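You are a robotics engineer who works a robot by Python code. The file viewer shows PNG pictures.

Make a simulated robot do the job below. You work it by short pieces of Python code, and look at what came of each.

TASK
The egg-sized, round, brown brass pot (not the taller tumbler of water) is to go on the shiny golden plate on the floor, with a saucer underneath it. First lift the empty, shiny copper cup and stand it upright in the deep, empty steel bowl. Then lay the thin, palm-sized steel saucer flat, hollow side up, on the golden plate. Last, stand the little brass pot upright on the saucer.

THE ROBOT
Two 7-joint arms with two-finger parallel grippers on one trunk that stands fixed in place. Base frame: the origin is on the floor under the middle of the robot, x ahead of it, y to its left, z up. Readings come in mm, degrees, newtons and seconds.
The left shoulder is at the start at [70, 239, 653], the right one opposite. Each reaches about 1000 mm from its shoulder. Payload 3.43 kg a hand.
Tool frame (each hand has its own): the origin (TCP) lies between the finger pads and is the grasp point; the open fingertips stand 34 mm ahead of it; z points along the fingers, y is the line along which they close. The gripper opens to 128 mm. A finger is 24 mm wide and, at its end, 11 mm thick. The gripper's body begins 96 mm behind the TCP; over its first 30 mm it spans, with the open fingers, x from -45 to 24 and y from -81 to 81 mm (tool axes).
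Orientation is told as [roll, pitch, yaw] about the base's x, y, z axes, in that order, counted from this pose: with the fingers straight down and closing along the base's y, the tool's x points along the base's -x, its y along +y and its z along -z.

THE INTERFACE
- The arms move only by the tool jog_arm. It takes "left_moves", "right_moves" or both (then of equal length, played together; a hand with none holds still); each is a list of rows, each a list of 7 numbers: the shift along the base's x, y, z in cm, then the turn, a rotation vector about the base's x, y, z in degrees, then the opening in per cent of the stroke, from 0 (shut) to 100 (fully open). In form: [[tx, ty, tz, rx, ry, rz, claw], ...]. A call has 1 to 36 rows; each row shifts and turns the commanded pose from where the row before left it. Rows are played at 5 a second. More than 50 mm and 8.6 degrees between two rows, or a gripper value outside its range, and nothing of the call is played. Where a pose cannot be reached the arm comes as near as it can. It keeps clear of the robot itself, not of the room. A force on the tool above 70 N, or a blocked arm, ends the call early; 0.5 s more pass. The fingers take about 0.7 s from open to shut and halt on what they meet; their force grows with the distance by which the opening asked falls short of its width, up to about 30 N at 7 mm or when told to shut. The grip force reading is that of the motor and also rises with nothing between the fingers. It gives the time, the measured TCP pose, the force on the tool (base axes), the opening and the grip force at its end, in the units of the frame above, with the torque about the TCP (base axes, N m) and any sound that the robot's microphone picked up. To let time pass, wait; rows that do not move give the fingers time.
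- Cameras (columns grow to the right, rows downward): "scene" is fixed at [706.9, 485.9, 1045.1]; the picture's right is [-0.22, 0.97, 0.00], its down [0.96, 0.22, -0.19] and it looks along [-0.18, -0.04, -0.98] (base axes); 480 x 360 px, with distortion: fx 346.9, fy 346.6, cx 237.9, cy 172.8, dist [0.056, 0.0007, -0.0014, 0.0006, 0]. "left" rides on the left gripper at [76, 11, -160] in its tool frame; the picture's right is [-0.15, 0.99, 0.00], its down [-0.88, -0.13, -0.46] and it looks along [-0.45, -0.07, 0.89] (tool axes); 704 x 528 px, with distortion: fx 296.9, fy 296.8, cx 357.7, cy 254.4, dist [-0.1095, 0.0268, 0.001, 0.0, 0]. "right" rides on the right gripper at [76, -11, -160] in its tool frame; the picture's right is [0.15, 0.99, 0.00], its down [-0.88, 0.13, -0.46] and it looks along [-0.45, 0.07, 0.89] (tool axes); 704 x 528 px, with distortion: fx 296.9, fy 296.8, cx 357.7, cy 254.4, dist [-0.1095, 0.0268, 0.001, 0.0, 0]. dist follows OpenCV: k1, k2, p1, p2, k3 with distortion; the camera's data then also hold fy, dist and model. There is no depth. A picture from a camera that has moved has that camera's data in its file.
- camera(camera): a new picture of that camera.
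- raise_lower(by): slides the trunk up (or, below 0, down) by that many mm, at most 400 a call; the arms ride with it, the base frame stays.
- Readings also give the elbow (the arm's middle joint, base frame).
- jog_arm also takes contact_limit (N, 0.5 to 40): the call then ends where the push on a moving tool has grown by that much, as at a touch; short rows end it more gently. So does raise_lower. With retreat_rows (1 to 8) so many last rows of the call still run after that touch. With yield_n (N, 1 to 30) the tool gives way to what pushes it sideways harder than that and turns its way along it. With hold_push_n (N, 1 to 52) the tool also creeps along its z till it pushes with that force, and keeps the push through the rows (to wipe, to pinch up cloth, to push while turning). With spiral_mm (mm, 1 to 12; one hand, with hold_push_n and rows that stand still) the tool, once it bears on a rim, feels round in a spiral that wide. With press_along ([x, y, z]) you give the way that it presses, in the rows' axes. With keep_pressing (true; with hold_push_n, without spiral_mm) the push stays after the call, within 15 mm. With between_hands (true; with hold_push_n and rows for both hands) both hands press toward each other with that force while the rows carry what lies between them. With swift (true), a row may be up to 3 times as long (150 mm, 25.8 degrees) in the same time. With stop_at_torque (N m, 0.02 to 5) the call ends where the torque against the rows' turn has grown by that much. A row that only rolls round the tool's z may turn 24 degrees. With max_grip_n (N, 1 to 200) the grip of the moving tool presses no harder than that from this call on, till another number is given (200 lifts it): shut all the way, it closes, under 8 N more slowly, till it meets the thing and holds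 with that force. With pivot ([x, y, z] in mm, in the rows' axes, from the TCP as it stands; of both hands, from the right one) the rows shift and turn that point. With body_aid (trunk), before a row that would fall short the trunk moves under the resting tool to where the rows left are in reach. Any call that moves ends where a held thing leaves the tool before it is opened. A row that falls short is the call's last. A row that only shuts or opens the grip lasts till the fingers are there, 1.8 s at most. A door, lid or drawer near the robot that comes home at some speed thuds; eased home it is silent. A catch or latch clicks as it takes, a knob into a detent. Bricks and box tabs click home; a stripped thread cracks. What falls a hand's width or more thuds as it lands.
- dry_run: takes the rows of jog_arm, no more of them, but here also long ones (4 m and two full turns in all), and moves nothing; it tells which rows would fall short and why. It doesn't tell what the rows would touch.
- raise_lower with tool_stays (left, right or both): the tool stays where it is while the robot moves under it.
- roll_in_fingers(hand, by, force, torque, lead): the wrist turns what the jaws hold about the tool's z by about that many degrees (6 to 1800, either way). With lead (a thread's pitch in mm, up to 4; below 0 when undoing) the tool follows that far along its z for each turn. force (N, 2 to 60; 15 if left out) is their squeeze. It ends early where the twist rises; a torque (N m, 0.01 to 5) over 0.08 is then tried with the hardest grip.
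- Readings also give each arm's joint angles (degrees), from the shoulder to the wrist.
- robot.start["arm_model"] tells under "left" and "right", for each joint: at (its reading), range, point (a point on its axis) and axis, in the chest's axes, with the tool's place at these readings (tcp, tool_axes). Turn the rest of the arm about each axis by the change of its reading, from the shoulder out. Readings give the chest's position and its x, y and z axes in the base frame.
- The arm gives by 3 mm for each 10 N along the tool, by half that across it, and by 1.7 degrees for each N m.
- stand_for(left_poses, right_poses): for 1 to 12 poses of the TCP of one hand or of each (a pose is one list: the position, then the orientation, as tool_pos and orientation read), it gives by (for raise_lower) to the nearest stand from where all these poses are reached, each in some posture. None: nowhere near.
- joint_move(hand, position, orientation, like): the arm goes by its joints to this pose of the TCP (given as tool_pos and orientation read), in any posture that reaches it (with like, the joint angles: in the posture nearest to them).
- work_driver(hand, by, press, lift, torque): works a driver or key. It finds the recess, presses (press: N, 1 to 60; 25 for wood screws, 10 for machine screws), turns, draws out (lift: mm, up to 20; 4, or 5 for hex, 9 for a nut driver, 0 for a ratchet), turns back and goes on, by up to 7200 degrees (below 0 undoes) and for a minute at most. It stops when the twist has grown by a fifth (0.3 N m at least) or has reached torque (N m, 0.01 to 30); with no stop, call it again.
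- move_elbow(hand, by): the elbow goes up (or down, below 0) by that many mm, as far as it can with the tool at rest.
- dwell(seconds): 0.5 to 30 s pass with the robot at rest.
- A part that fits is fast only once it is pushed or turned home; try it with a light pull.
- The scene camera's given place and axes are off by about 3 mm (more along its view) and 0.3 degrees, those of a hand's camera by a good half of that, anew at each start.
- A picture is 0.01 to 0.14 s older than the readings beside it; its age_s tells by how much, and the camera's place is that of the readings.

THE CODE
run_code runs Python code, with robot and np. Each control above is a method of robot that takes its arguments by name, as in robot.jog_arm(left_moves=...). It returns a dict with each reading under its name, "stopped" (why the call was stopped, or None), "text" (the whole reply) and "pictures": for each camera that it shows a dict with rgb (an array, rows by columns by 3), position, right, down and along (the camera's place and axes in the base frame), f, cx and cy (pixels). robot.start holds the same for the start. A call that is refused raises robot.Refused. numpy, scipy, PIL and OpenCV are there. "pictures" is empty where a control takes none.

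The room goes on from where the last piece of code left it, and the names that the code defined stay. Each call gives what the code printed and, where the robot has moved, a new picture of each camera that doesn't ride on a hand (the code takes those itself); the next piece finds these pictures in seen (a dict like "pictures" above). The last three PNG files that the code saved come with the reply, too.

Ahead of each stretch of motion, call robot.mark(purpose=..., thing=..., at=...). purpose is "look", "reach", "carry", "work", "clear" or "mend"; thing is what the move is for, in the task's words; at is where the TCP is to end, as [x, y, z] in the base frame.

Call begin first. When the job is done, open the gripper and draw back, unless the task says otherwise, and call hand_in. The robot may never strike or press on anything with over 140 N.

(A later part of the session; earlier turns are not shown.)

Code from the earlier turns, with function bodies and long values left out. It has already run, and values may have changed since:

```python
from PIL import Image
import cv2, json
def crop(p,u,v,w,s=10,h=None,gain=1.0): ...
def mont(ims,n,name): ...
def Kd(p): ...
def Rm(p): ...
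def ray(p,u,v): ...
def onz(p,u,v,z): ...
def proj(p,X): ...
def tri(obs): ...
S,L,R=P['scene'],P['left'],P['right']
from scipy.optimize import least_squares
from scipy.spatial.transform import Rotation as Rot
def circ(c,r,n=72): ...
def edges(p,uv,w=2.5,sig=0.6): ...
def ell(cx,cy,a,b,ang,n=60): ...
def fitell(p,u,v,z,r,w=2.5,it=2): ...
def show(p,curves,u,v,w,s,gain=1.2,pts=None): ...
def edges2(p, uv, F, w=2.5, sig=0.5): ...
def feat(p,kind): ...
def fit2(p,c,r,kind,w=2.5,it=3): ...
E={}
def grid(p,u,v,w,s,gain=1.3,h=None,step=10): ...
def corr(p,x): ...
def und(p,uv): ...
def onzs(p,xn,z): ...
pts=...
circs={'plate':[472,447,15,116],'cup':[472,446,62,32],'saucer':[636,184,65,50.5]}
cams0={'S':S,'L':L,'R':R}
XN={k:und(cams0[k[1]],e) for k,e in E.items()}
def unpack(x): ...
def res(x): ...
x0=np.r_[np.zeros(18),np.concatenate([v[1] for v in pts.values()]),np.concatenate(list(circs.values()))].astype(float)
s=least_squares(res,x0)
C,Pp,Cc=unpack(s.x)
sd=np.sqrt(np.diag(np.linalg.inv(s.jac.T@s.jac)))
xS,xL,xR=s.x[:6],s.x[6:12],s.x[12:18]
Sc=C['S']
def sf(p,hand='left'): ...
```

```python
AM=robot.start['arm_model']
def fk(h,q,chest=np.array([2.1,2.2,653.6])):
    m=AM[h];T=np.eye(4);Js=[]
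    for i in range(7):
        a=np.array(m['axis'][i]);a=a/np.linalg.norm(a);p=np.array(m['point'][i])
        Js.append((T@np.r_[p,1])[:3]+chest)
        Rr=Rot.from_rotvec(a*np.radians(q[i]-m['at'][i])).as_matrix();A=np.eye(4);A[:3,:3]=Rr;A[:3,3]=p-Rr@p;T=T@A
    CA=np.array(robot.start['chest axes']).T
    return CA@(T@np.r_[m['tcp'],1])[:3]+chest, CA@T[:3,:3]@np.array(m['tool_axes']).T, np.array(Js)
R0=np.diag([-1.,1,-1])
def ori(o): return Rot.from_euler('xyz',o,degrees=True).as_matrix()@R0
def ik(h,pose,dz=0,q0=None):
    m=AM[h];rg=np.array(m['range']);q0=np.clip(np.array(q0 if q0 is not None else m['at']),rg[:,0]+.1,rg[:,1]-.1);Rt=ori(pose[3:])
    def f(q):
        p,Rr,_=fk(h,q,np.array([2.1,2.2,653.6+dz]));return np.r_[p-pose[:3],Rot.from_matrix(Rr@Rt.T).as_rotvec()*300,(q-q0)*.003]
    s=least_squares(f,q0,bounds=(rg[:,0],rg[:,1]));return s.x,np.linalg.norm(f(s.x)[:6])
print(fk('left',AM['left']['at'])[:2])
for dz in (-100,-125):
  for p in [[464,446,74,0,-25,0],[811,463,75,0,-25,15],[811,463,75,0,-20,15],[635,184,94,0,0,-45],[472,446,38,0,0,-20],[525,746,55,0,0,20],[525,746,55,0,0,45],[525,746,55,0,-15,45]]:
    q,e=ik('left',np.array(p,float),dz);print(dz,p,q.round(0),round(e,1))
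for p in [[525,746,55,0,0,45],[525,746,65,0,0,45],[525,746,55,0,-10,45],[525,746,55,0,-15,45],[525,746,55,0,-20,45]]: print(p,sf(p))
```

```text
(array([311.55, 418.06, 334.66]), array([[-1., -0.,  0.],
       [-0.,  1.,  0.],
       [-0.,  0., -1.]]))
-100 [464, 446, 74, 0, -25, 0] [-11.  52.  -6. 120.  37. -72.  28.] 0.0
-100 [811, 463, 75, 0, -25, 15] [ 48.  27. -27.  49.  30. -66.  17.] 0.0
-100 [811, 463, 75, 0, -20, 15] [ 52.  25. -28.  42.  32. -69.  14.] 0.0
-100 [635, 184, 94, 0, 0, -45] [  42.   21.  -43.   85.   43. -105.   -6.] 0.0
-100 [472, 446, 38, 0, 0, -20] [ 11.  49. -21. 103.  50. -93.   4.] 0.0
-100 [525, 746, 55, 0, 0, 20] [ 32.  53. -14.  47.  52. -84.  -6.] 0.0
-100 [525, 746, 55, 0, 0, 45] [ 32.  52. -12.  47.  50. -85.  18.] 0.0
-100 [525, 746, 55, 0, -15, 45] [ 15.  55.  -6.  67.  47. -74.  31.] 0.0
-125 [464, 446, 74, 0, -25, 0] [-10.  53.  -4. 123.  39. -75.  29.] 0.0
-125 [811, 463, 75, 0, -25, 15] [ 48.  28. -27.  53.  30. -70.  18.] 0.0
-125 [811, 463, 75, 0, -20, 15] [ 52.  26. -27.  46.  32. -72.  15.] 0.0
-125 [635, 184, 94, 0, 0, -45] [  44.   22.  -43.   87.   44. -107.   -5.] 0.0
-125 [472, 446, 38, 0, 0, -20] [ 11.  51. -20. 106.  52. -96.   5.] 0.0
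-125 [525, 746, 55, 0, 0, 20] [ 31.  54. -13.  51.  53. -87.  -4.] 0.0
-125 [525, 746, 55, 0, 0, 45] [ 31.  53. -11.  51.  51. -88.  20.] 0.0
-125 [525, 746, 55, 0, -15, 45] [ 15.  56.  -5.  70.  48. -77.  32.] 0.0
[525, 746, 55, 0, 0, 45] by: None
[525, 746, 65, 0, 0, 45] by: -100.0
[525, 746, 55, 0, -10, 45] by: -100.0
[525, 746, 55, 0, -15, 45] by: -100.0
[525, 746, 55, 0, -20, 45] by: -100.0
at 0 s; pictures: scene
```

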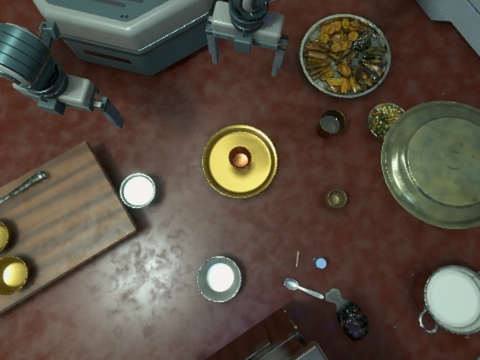

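```python
from scipy.interpolate import PchipInterpolator
st=dict(robot.start)
def upd(r):
    global st
    for k,v in r.items():
        if k not in('pictures',): st[k]=v
    return r
def brief(r,h='left'):
    print('t',r['clock'],'stop',r['stopped'],'pos',r[h+'_tool_pos'],'ori',r[h+'_orientation'],'F',r[h+'_force'],'T',r[h+'_wrist_torque'],'gap',r[h+'_finger_gap'],'grip',r[h+'_grip_force'],'q',r[h+'_joint angles'],'chest',r['chest position'])
    for l in r['text'].split('\n'):
        if 'sound' in l.lower() or 'short' in l.lower() or 'heard' in l.lower(): print(l)
def pct(mm): return float(np.clip(mm/128*100,0,100))
def rows(h,wps,n,g0=None,g1=None,gspan=(0,1),ease=True,start=None):
    p0=np.r_[st[h+'_tool_pos'],st[h+'_orientation']] if start is None else np.array(start,float)
    W=np.vstack([p0]+[np.array(w,float) for w in wps])
    d=np.linalg.norm(np.diff(W[:,:3],axis=0),axis=1);a=np.linalg.norm(np.diff(W[:,3:],axis=0),axis=1)*4
    s=np.r_[0,np.cumsum(np.maximum(np.maximum(d,a),1e-3))];s/=s[-1]
    f=PchipInterpolator(s,W,axis=0);u=np.arange(n+1)/n
    if ease: u=.25*u+.75*(.5-.5*np.cos(np.pi*u))
    X=f(u);out=[]
    for i in range(1,n+1):
        rv=(Rot.from_euler('xyz',X[i,3:],degrees=True)*Rot.from_euler('xyz',X[i-1,3:],degrees=True).inv()).as_rotvec(degrees=True)
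        k=np.clip((i/n-gspan[0])/(gspan[1]-gspan[0]),0,1)
        g=g0 if g1 is None else g0+(g1-g0)*k
        out.append([*map(float,(X[i,:3]-X[i-1,:3])/10),*map(float,rv),float(g)])
    A=np.array(out);print('max step',np.linalg.norm(A[:,:3],axis=1).max().round(2),np.linalg.norm(A[:,3:6],axis=1).max().round(2))
    return out
def cam(c='left'):
    return robot.camera(camera=c)['pictures'][c]
def zt(o): return ori(o)[:,2]
oc=[0,-24,0]
gc=np.array([473,446,54.])-22*zt(oc);pre=gc-65*zt(oc)
print(gc,pre)
robot.mark(purpose='reach',thing='copper cup',at=[float(v) for v in gc])
r=upd(robot.raise_lower(by=-120));brief(r)
rw=rows('left',[[*pre,*oc]],7,100,pct(92))
print(robot.dry_run(left_moves=rw)['text'])
r=upd(robot.jog_arm(left_moves=rw));brief(r);brief(r,'right')
L1=cam();R1=cam('right')
Image.fromarray(L1['rgb']).resize((1408,1056),Image.BICUBIC).save('a.png')
Image.fromarray(R1['rgb']).resize((1408,1056),Image.BICUBIC).save('b.png')
```

```text
[464.05 446.    74.1 ] [437.61 446.   133.48]
t 2.0 stop None pos [311.2, 417.9, 212.7] ori [0.0, 0.0, 0.0] F [0.3, 0.7, -0.5] T [0.02, 0.01, 0.01] gap 128.0 grip 0.1 q [-12.1, 67.0, 9.6, 144.0, 73.5, -106.0, 47.3] chest [2.1, 1.6, 532.4]
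max step 3.08 4.86
every row is in reach
t 4.6 stop None pos [438.8, 444.7, 135.5] ori [-0.1, -23.7, 0.0] F [0.3, 0.6, -0.1] T [-0.01, 0.01, 0.02] gap 92.0 grip 0.0 q [-14.0, 60.0, 1.6, 131.1, 45.5, -79.1, 34.5] chest [2.1, 1.6, 532.6]
t 4.6 stop None pos [511.9, 100.6, 197.2] ori [0.0, 0.1, 0.1] F [-0.1, 0.2, -0.6] T [-0.04, -0.02, 0.01] gap 128.1 grip 0.0 q [56.3, -0.9, -64.0, 95.9, 55.3, -115.3, 80.7] chest [2.1, 1.6, 532.6]
at 5 s; pictures: scene, a.png, b.png
```

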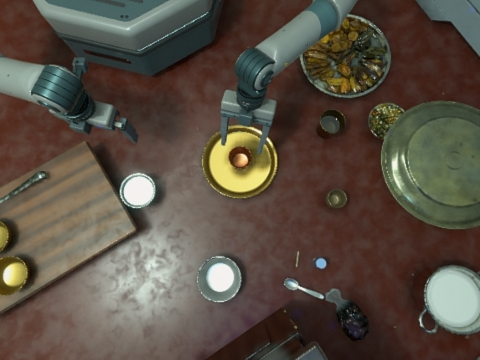

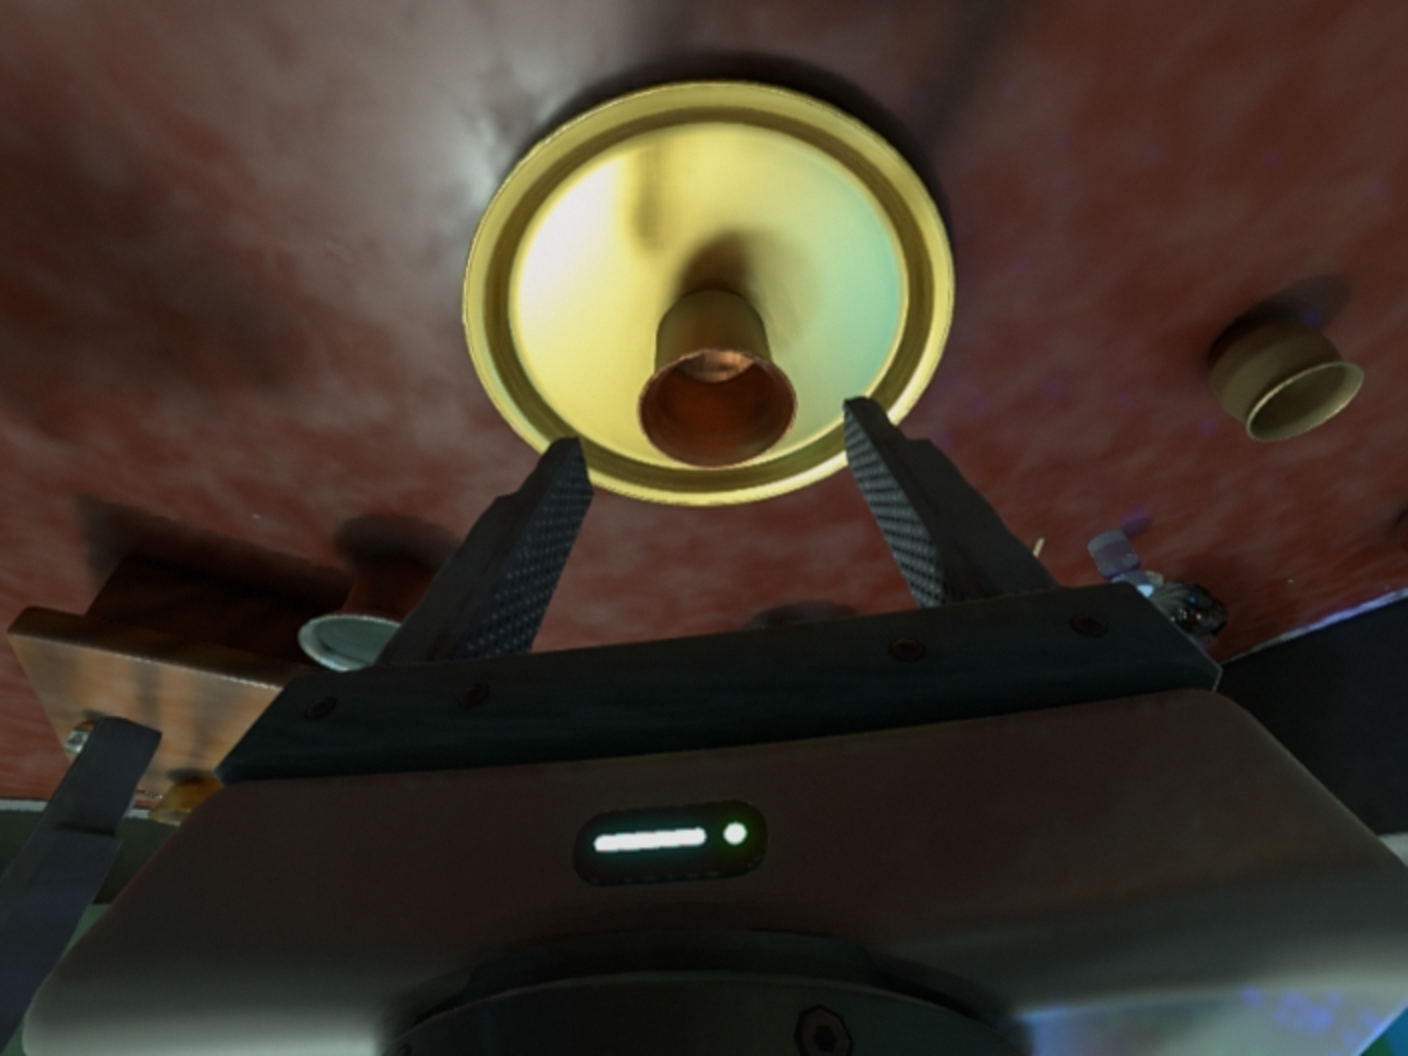

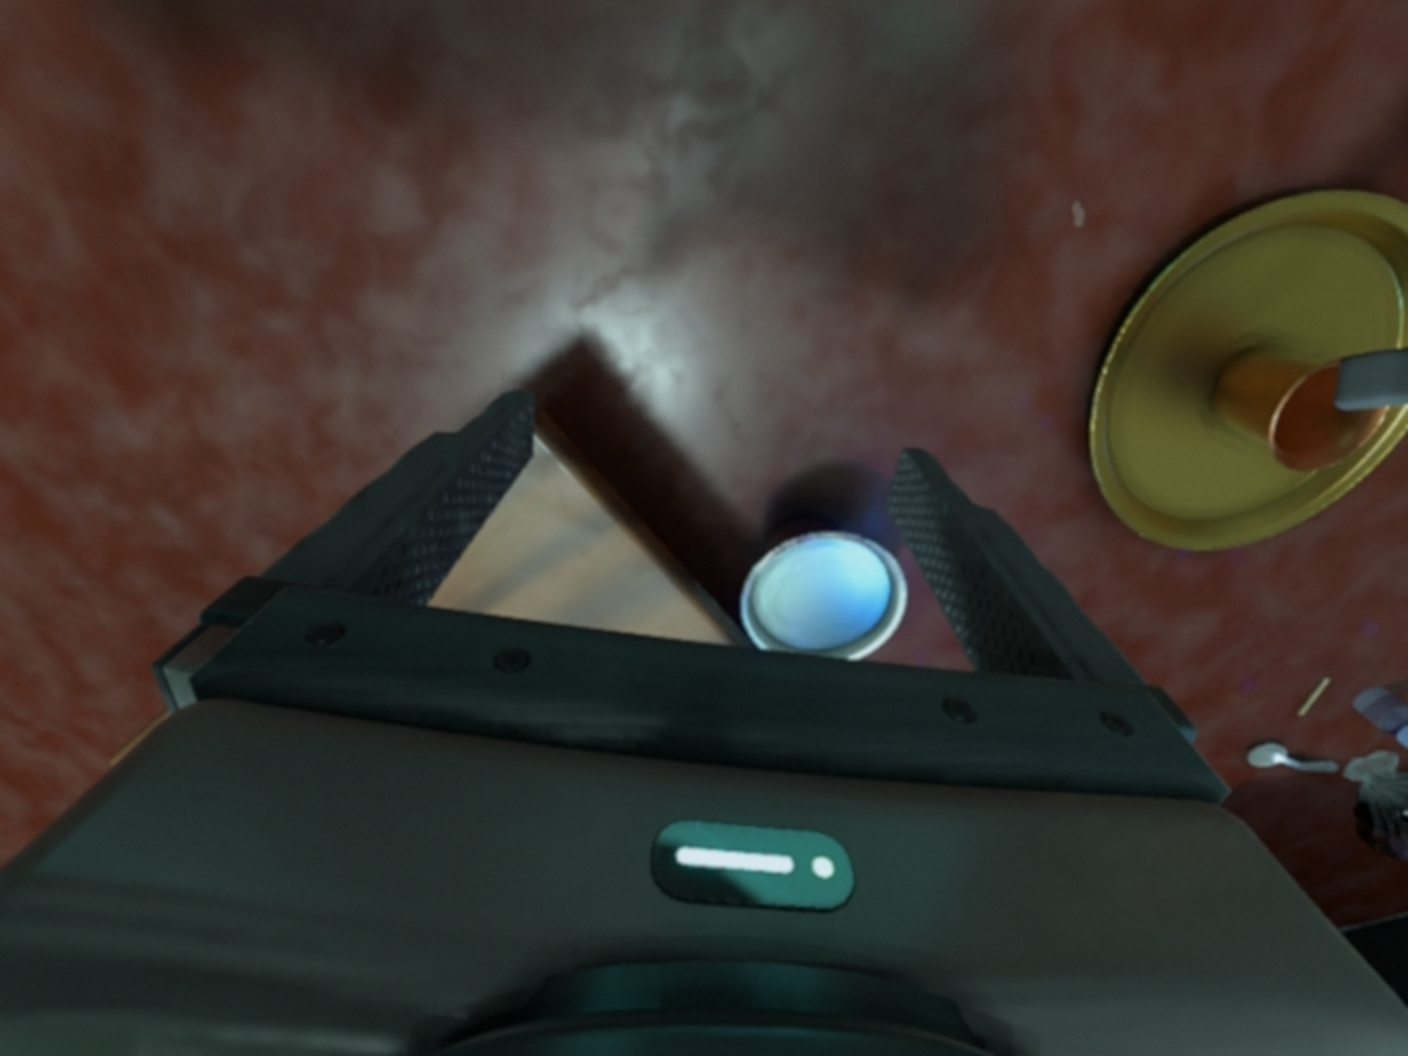

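```python
mont([grid(L1,358,190,110,7,gain=1.3),grid(L1,642,188,100,7,gain=1.7),grid(L1,190,305,100,7,gain=2.0),grid(R1,412,290,100,7,gain=1.3)],2,'a.png')
L1c=corr(L1,xL);R1c=corr(R1,xR)
ims=[]
for n,p,k,c,r,kind in [('plate',L1c,'L1',[472.3,446.5,15.6],117,'yel'),('cup',L1c,'L1',[473.2,445.7,60],32.5,'red'),('saucer',R1c,'R1',[634.8,184,64.8],50.3,'lum'),('potrim',L1c,'L1',[524.7,746,50],27,'lum')]:
    c,r,e=fit2(p,c,r,kind,w=3);E[n,k]=e
    print(n,k,c.round(1),round(r,1))
    w=int(np.ptp(e,axis=0).max()*1.3)//2*2;u,v=e.mean(0)
    ims.append(show(p,[e],int(u),int(v),w,max(2,640//w),gain=1.5))
mont(ims,2,'b.png')
```

```text
plate L1 [476.1 445.4  15.6] 116.0
cup L1 [475.6 445.   60. ] 32.1
saucer R1 [636.1 183.9  64.8] 50.0
potrim L1 [527.9 744.   50. ] 27.5
at 5 s; pictures: a.png, b.png
```

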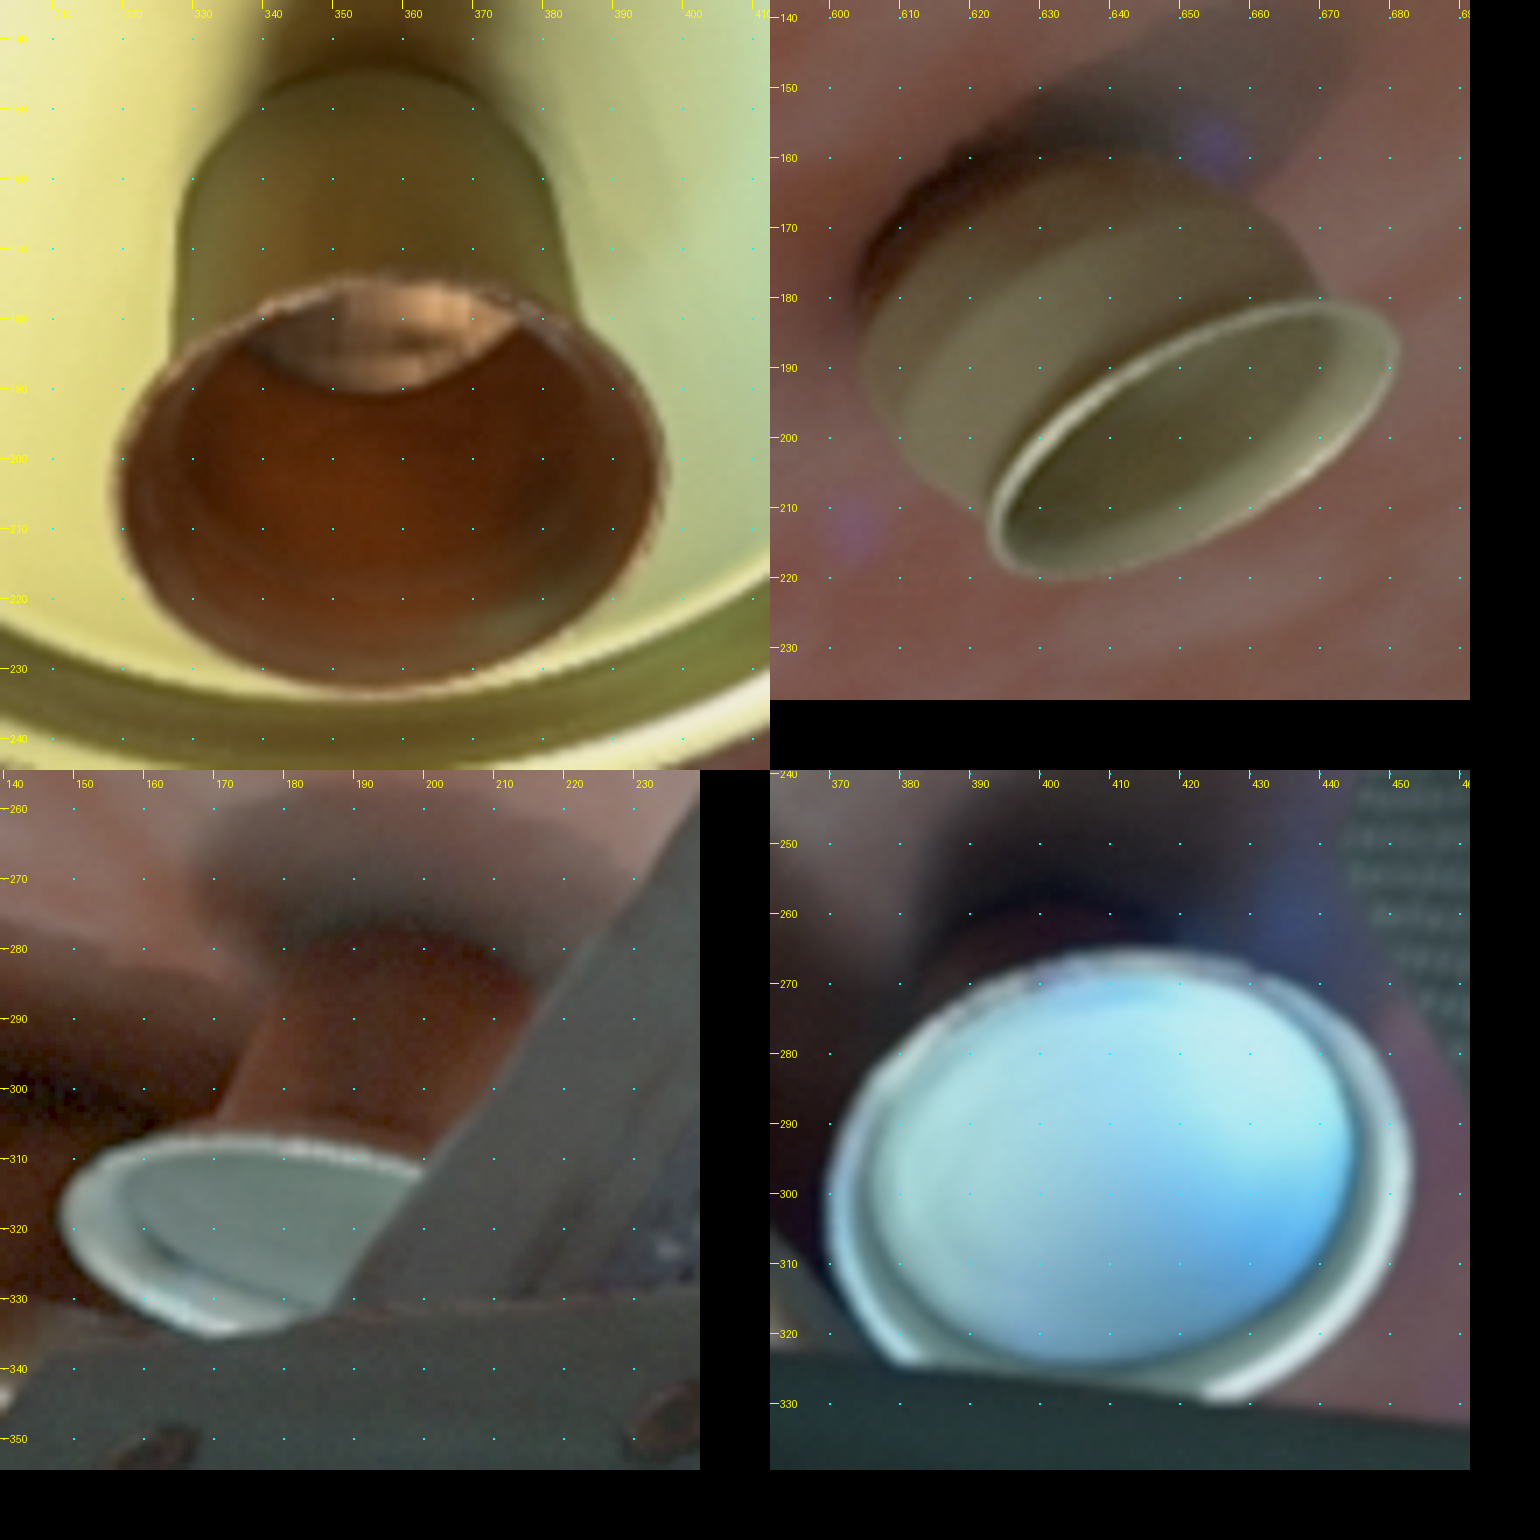

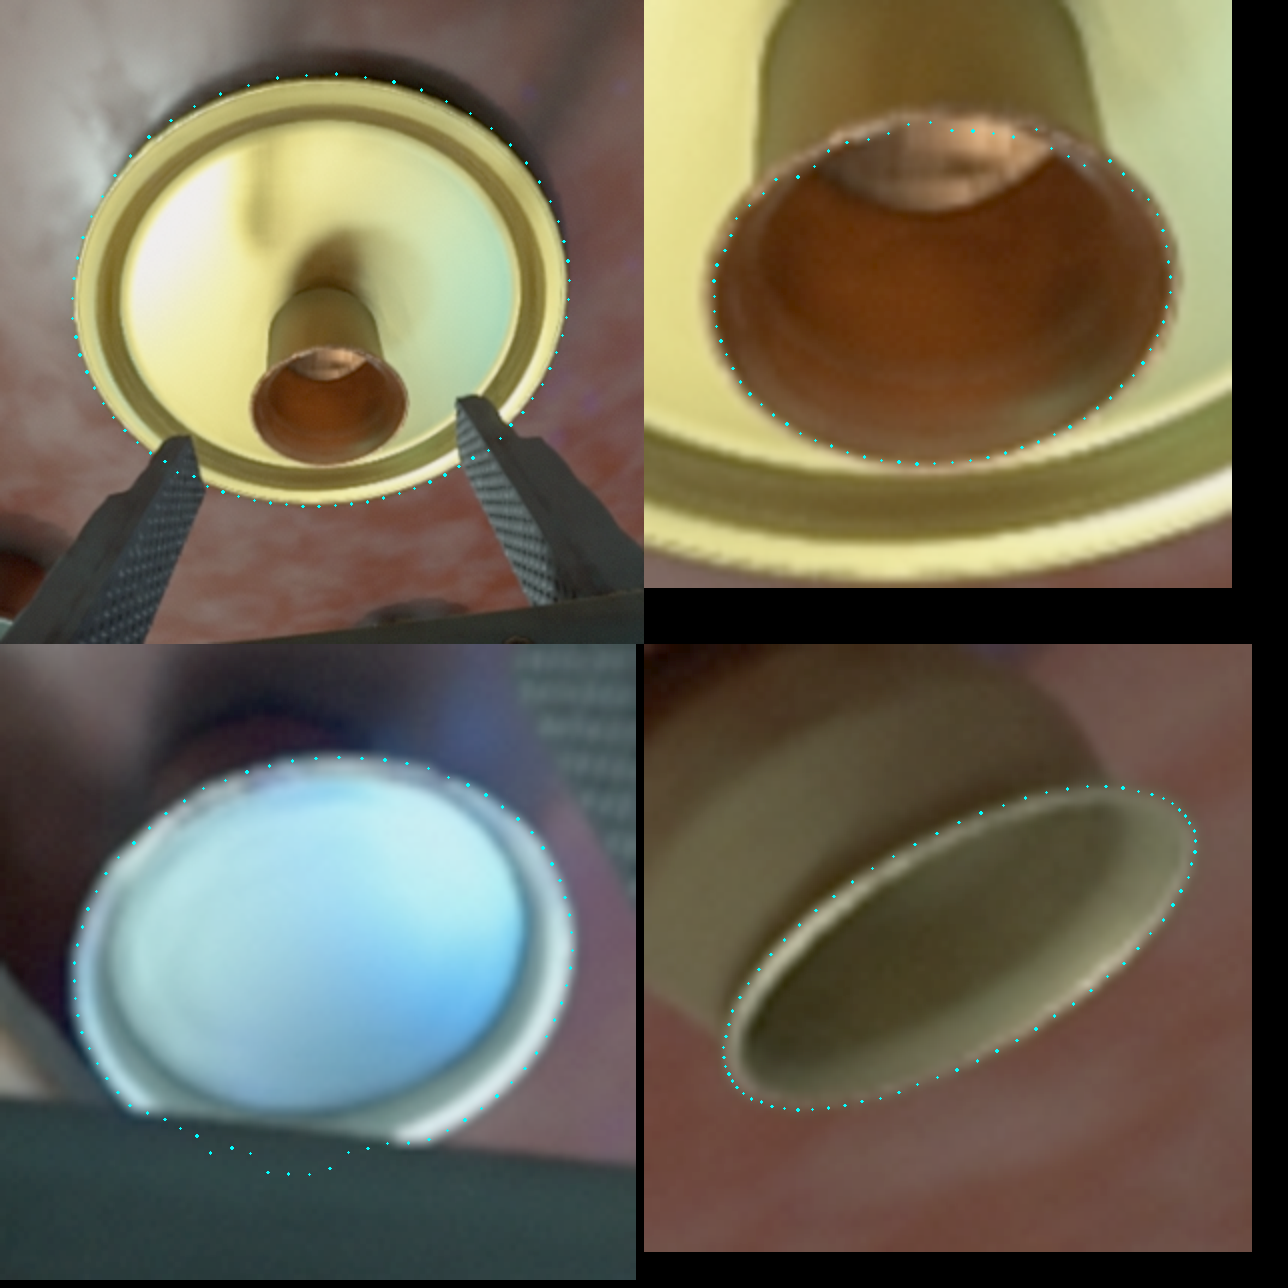

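```python
def toolpts(X,h='left',s=None):
    s=s or st
    return np.array(s[h+'_tool_pos'])+np.atleast_2d(X)@ori(s[h+'_orientation']).T
g=st['left_finger_gap']/2
FT=toolpts([[a,b*g,z] for a in(12,-12) for b in(1,-1) for z in (34,24,14,4,-6,-16)]+[[12,b*(g+11),34] for b in (1,-1)])
mont([show(L1,[proj(L1,FT)],285,240,80,9,gain=2),show(L1,[proj(L1,FT)],435,225,80,9,gain=2),show(L1,[proj(L1c,FT)],285,240,80,9,gain=2),show(L1,[proj(L1c,FT)],435,225,80,9,gain=2)],2,'a.png')
views={'S':(S,'S'),'L':(L,'L'),'R':(R,'R'),'L1':(L1,'L'),'R1':(R1,'R')}
E['cup','L1']=np.array([(318.3,204),(398.2,201),(357,173),(355,232.8),(327,185.7),(386,182),(330,224.8),(385,223.5),(340,177),(375,176.2),(342,231),(370,230.5)])
e=E['saucer','R1'];E['saucer','R1']=e[e[:,1]<321]
E['saucer','L1']=np.array([(148.2,317.5),(153,311),(162,307.5),(175,306.2),(190,308.3),(198,310.8),(151,324),(160,330.5),(167,334)])
E['potrim','S']=np.array([(346.9,198),(337,188.6),(327.6,198),(337,207.2),(344,191.2),(330.3,191.2),(330.2,204.5),(344,204.6)])
E['potrim','L']=np.array([(572.2,254.5),(565,246.5),(561,246.2),(552,248.5),(545.2,255.5),(570,262),(564,268.5)])
circs['potrim']=[525,746,50,27.5]
pts['m2'][0]['R1']=(650.5,357);pts['m1'][0]['R1']=(664,339.3)
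def BA(views,pts,circs,E,wt={}):
    vk=list(views);XN={k:und(views[k[1]][0],e) for k,e in E.items() if k[0] in circs and k[1] in views}
    def unpack(x):
        M={k:x[6*i:6*i+6] for i,k in enumerate('SLR')};o=18;C={}
        for k in vk: C[k]=corr(views[k][0],M[views[k][1]]+x[o:o+6]);o+=6
        Pp={};Cc={}
        for n in pts:Pp[n]=x[o:o+3];o+=3
        for n in circs:Cc[n]=x[o:o+4];o+=4
        return M,C,Pp,Cc
    def res(x):
        M,C,Pp,Cc=unpack(x);r=[x[:6]/[3,3,5,.3,.3,.3],x[6:12]/[1.7,1.7,2.5,.17,.17,.17],x[12:18]/[1.7,1.7,2.5,.17,.17,.17],x[18:18+6*len(vk)]/np.tile([.6,.6,.6,.08,.08,.08],len(vk))]
        for n,(ob,_,z) in pts.items():
            for k,uv in ob.items(): r.append((proj(C[k],Pp[n])[0]-uv)/.6)
            if z is not None:r.append([(Pp[n][2]-z)/1.])
        for (n,k),xn in XN.items():
            c=Cc[n];W=onzs(C[k],xn,c[2]);d=np.hypot(W[:,0]-c[0],W[:,1]-c[1])-c[3]
            mm=np.linalg.norm(C[k]['position']-c[:3])/C[k]['f']
            r.append(d/(mm*.45*np.sqrt(len(xn)/4)*wt.get(n,1)))
        return np.concatenate(r)
    x0=np.r_[np.zeros(18+6*len(vk)),np.concatenate([v[1] for v in pts.values()]),np.concatenate(list(circs.values()))].astype(float)
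    s=least_squares(res,x0);sd=np.sqrt(np.diag(np.linalg.inv(s.jac.T@s.jac)))
    M,C,Pp,Cc=unpack(s.x);print('cost',s.cost,M)
    for i,n in enumerate(Cc): print(n,Cc[n],sd[len(x0)-4*len(Cc)+4*i:][:4])
    return M,C,Pp,Cc
M,C,Pp,Cc=BA(views,pts,circs,E,{'plate':2})
print(Pp)
print('bowl',onz(C['S'],218.9,278.7,50),onz(C['S'],219.9,277.0,2))
c=Cc['cup']
mont([show(L1,[proj(C['L1'],circ([c[0],c[1],z],r)) for z,r in [(c[2],c[3]),(3,22),(14,27),(48,27)]],358,190,110,7),
show(L1,[proj(C['L1'],circ([*Cc['potrim'][:2],z],r)) for z,r in [(Cc['potrim'][2],Cc['potrim'][3]),(0,18),(22,30)]],642,188,100,7,gain=1.7)],2,'b.png')
```

```text
cost 39.260922201725734 {'S': array([ 2.16, -0.56, -1.26,  0.08,  0.29, -0.19]), 'L': array([-0.08,  2.03, -2.12,  0.  , -0.04,  0.09]), 'R': array([-0.24, -1.27,  1.  , -0.01, -0.06, -0.06])}
plate [474.35 446.3   16.09 116.7 ] [1.73 1.64 1.75 0.68]
cup [473.59 445.69  60.46  32.93] [1.55 1.52 1.38 0.21]
saucer [635.9  184.31  64.39  50.24] [1.79 1.47 1.52 0.33]
potrim [526.2  744.62  51.6   27.44] [1.78 2.28 1.71 0.28]
{'m1': array([698.02, 672.44,   2.09]), 'm2': array([741.73, 675.2 ,   1.89]), 'cap': array([715.17, 730.38,  52.25]), 'sp': array([806.51, 768.92,  -0.54]), 'b1': array([534.07,   8.03,  88.75]), 'b2': array([742.49, 215.99,  83.12])}
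bowl [820.42 467.01  50.  ] [820.73 467.7    2.  ]
at 5 s; pictures: a.png, b.png
```

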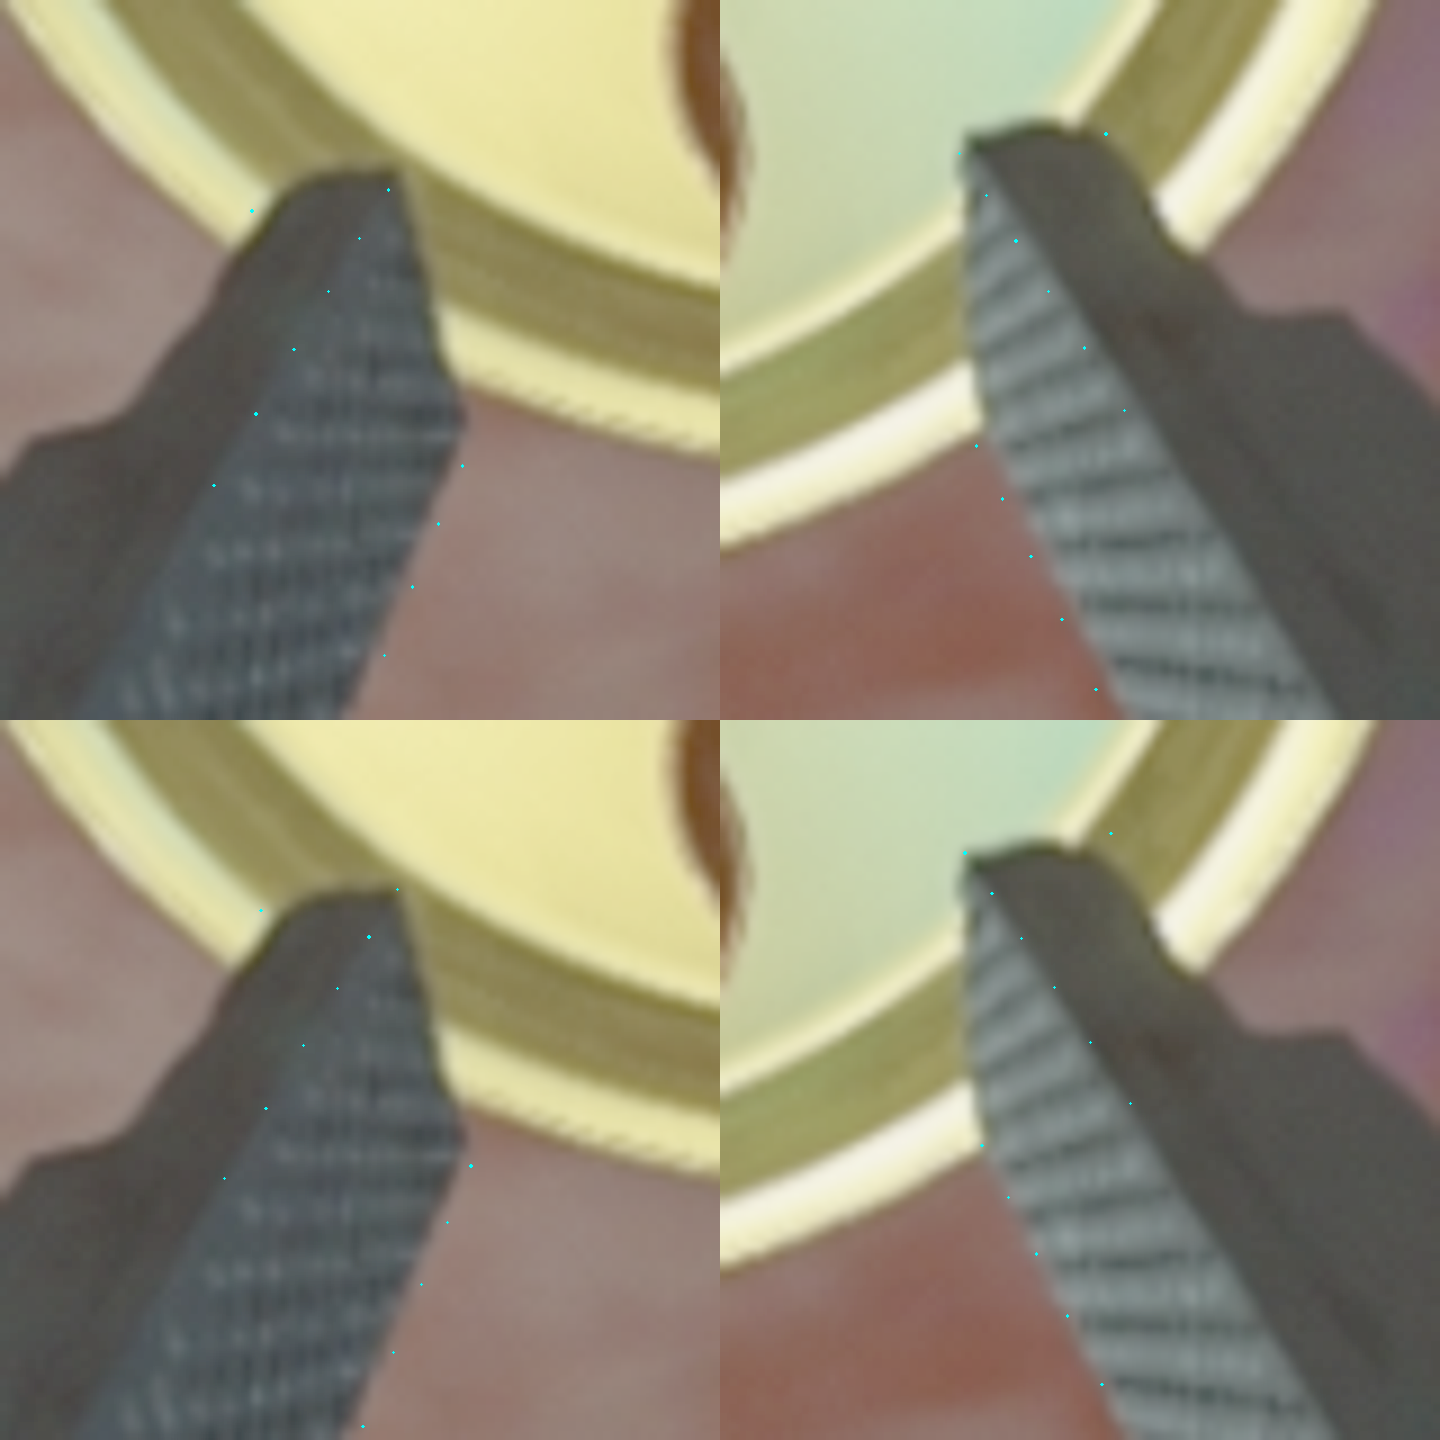

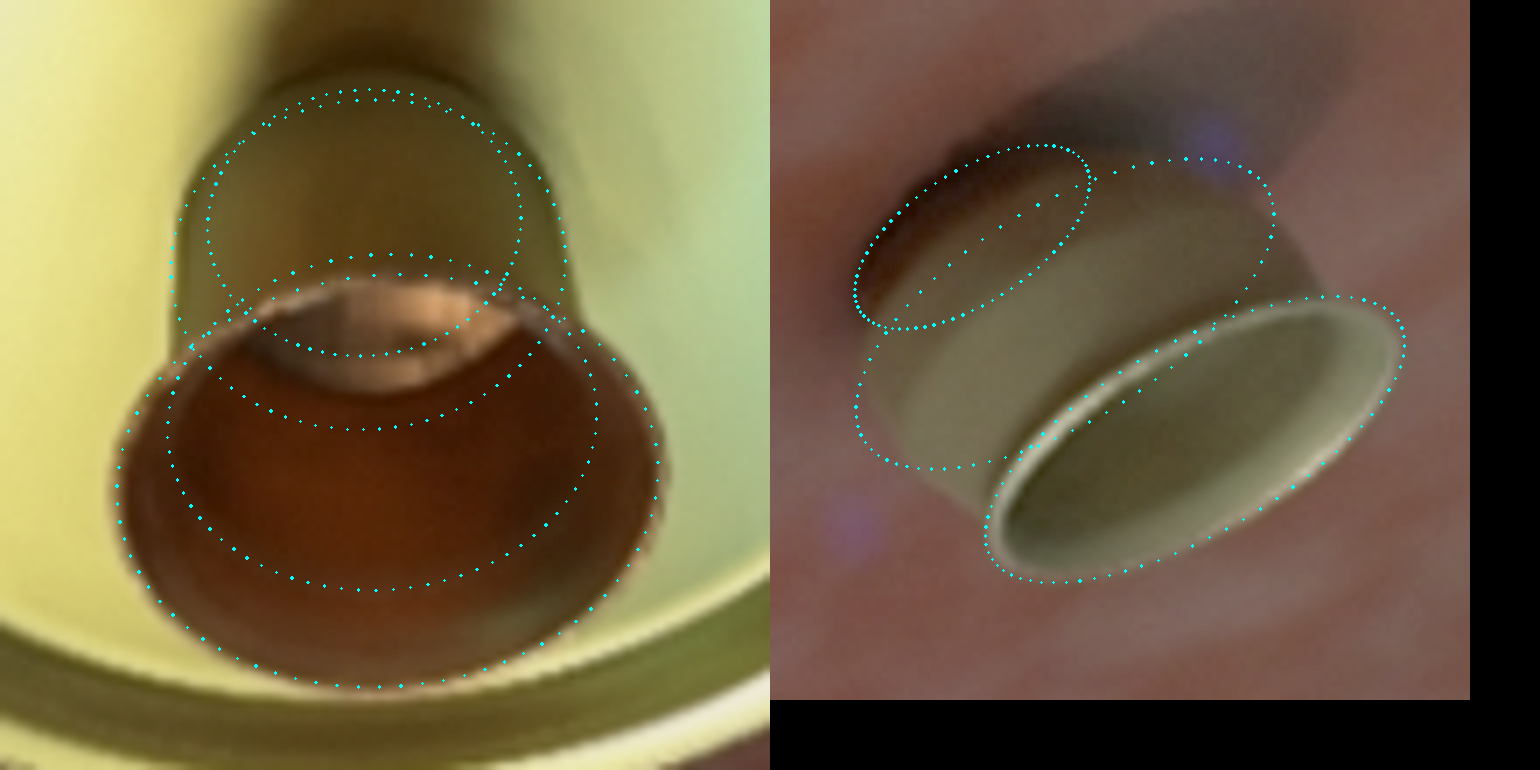

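```python
lip=np.array([473.6,445.5,60.]);gc=lip-19*zt(oc)
robot.mark(purpose='reach',thing='copper cup',at=[float(v) for v in gc])
cmd=np.r_[st['left_tool_pos'],st['left_orientation']]
rw=rows('left',[[*gc,*oc]],5,pct(92),pct(82))
r=upd(robot.jog_arm(left_moves=rw));brief(r)
print('target',gc)
if np.linalg.norm(np.array(r['left_tool_pos'])-gc)<3.5 and not r['stopped']:
    r=upd(robot.jog_arm(left_moves=[[0,0,0,0,0,0,0]],max_grip_n=16));brief(r)
L2=cam();Image.fromarray(L2['rgb']).resize((1408,1056),Image.BICUBIC).save('a.png')
```

```text
max step 1.81 0.09
t 6.0 stop None pos [464.3, 446.2, 75.8] ori [0.1, -24.4, -0.3] F [-0.4, 0.1, -0.4] T [0.04, -0.01, 0.01] gap 82.2 grip 0.0 q [-9.8, 54.8, -5.6, 122.4, 39.9, -74.1, 30.0] chest [2.2, 1.6, 532.6]
target [465.87 445.5   77.36]
t 9.3 stop None pos [464.8, 445.8, 75.9] ori [-0.2, -24.0, 0.1] F [-0.9, -0.1, 0.0] T [0.01, 0.01, -0.02] gap 0.0 grip 1.8 q [-9.4, 54.7, -5.8, 122.3, 40.1, -74.5, 30.3] chest [2.2, 1.6, 532.6]
at 9 s; pictures: scene, a.png
```

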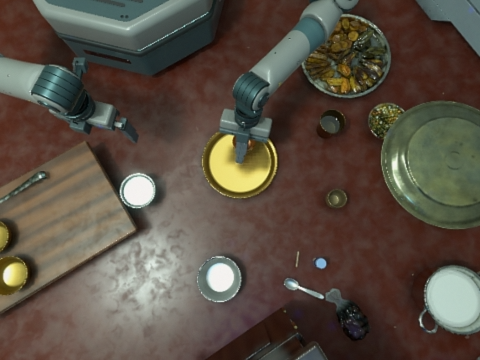

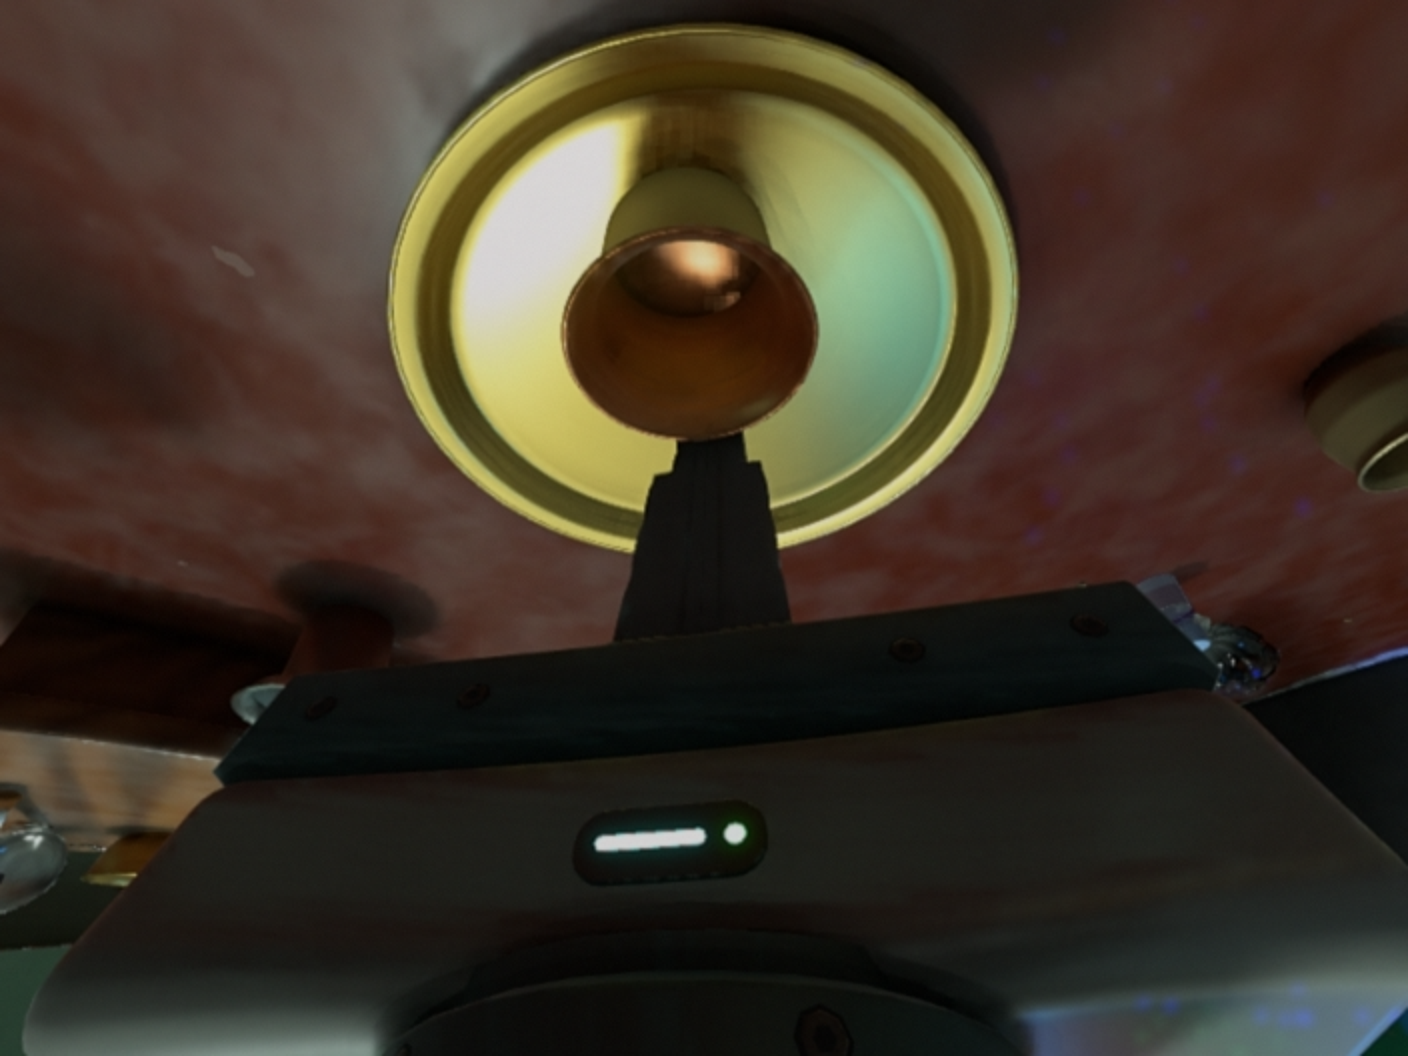

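```python
print(st['text'])
xL=M['L'];xR=M['R'];xS=M['S']
L2c=corr(L2,xL)
mont([grid(L2,345,160,170,7,gain=1.4)],1,'a.png')
c,r,e=fit2(L2c,[421,446,60.5],33,'red',w=8,it=4);print(c,r)
c2,r2,e2=fit2(L2c,[474,446,16],116,'yel',w=4,it=3);print('plate',c2,r2)
mont([show(L2,[e],345,160,170,5),crop(seen['scene'],240,150,100,8,gain=1.3)],2,'b.png')
```

```text
clock: 9.3
left_tool_pos: [464.8, 445.8, 75.9]
left_orientation: [-0.2, -24.0, 0.1]
left_force: [-0.9, -0.1, 0.0]
left_mean force: [0.06, -0.09, 0.08]
left_wrist_torque: [0.01, 0.01, -0.02]
left_finger_gap: 0.0
left_grip_force: 1.8
left_joint angles: [-9.4, 54.7, -5.8, 122.3, 40.1, -74.5, 30.3]
left_elbow: [58.6, 590.3, 280.5]
right_tool_pos: [511.9, 100.6, 197.1]
right_orientation: [0.0, 0.1, 0.1]
right_force: [-0.3, 0.6, 0.1]
right_mean force: [0.15, 0.01, 0.15]
right_wrist_torque: [-0.01, -0.03, 0.02]
right_finger_gap: 128.1
right_grip_force: 0.0
right_joint angles: [56.3, -0.9, -64.0, 95.9, 55.3, -115.3, 80.7]
right_elbow: [434.8, -203.5, 307.5]
left joints allow a turn about the tool's z of: [230.0, -110.0]
trunk travel left (down, up): [-13.0, 927.0]
chest position: [2.2, 1.6, 532.6]
chest axes: [[1.0, 0.0, -0.0029], [0.0, 1.0, -0.002], [0.0029, 0.002, 1.0]]
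[423.87 444.91  60.5 ] 33.25546507430873
plate [475.06 445.1   16.  ] 115.84146115761037
at 9 s; pictures: a.png, b.png
```

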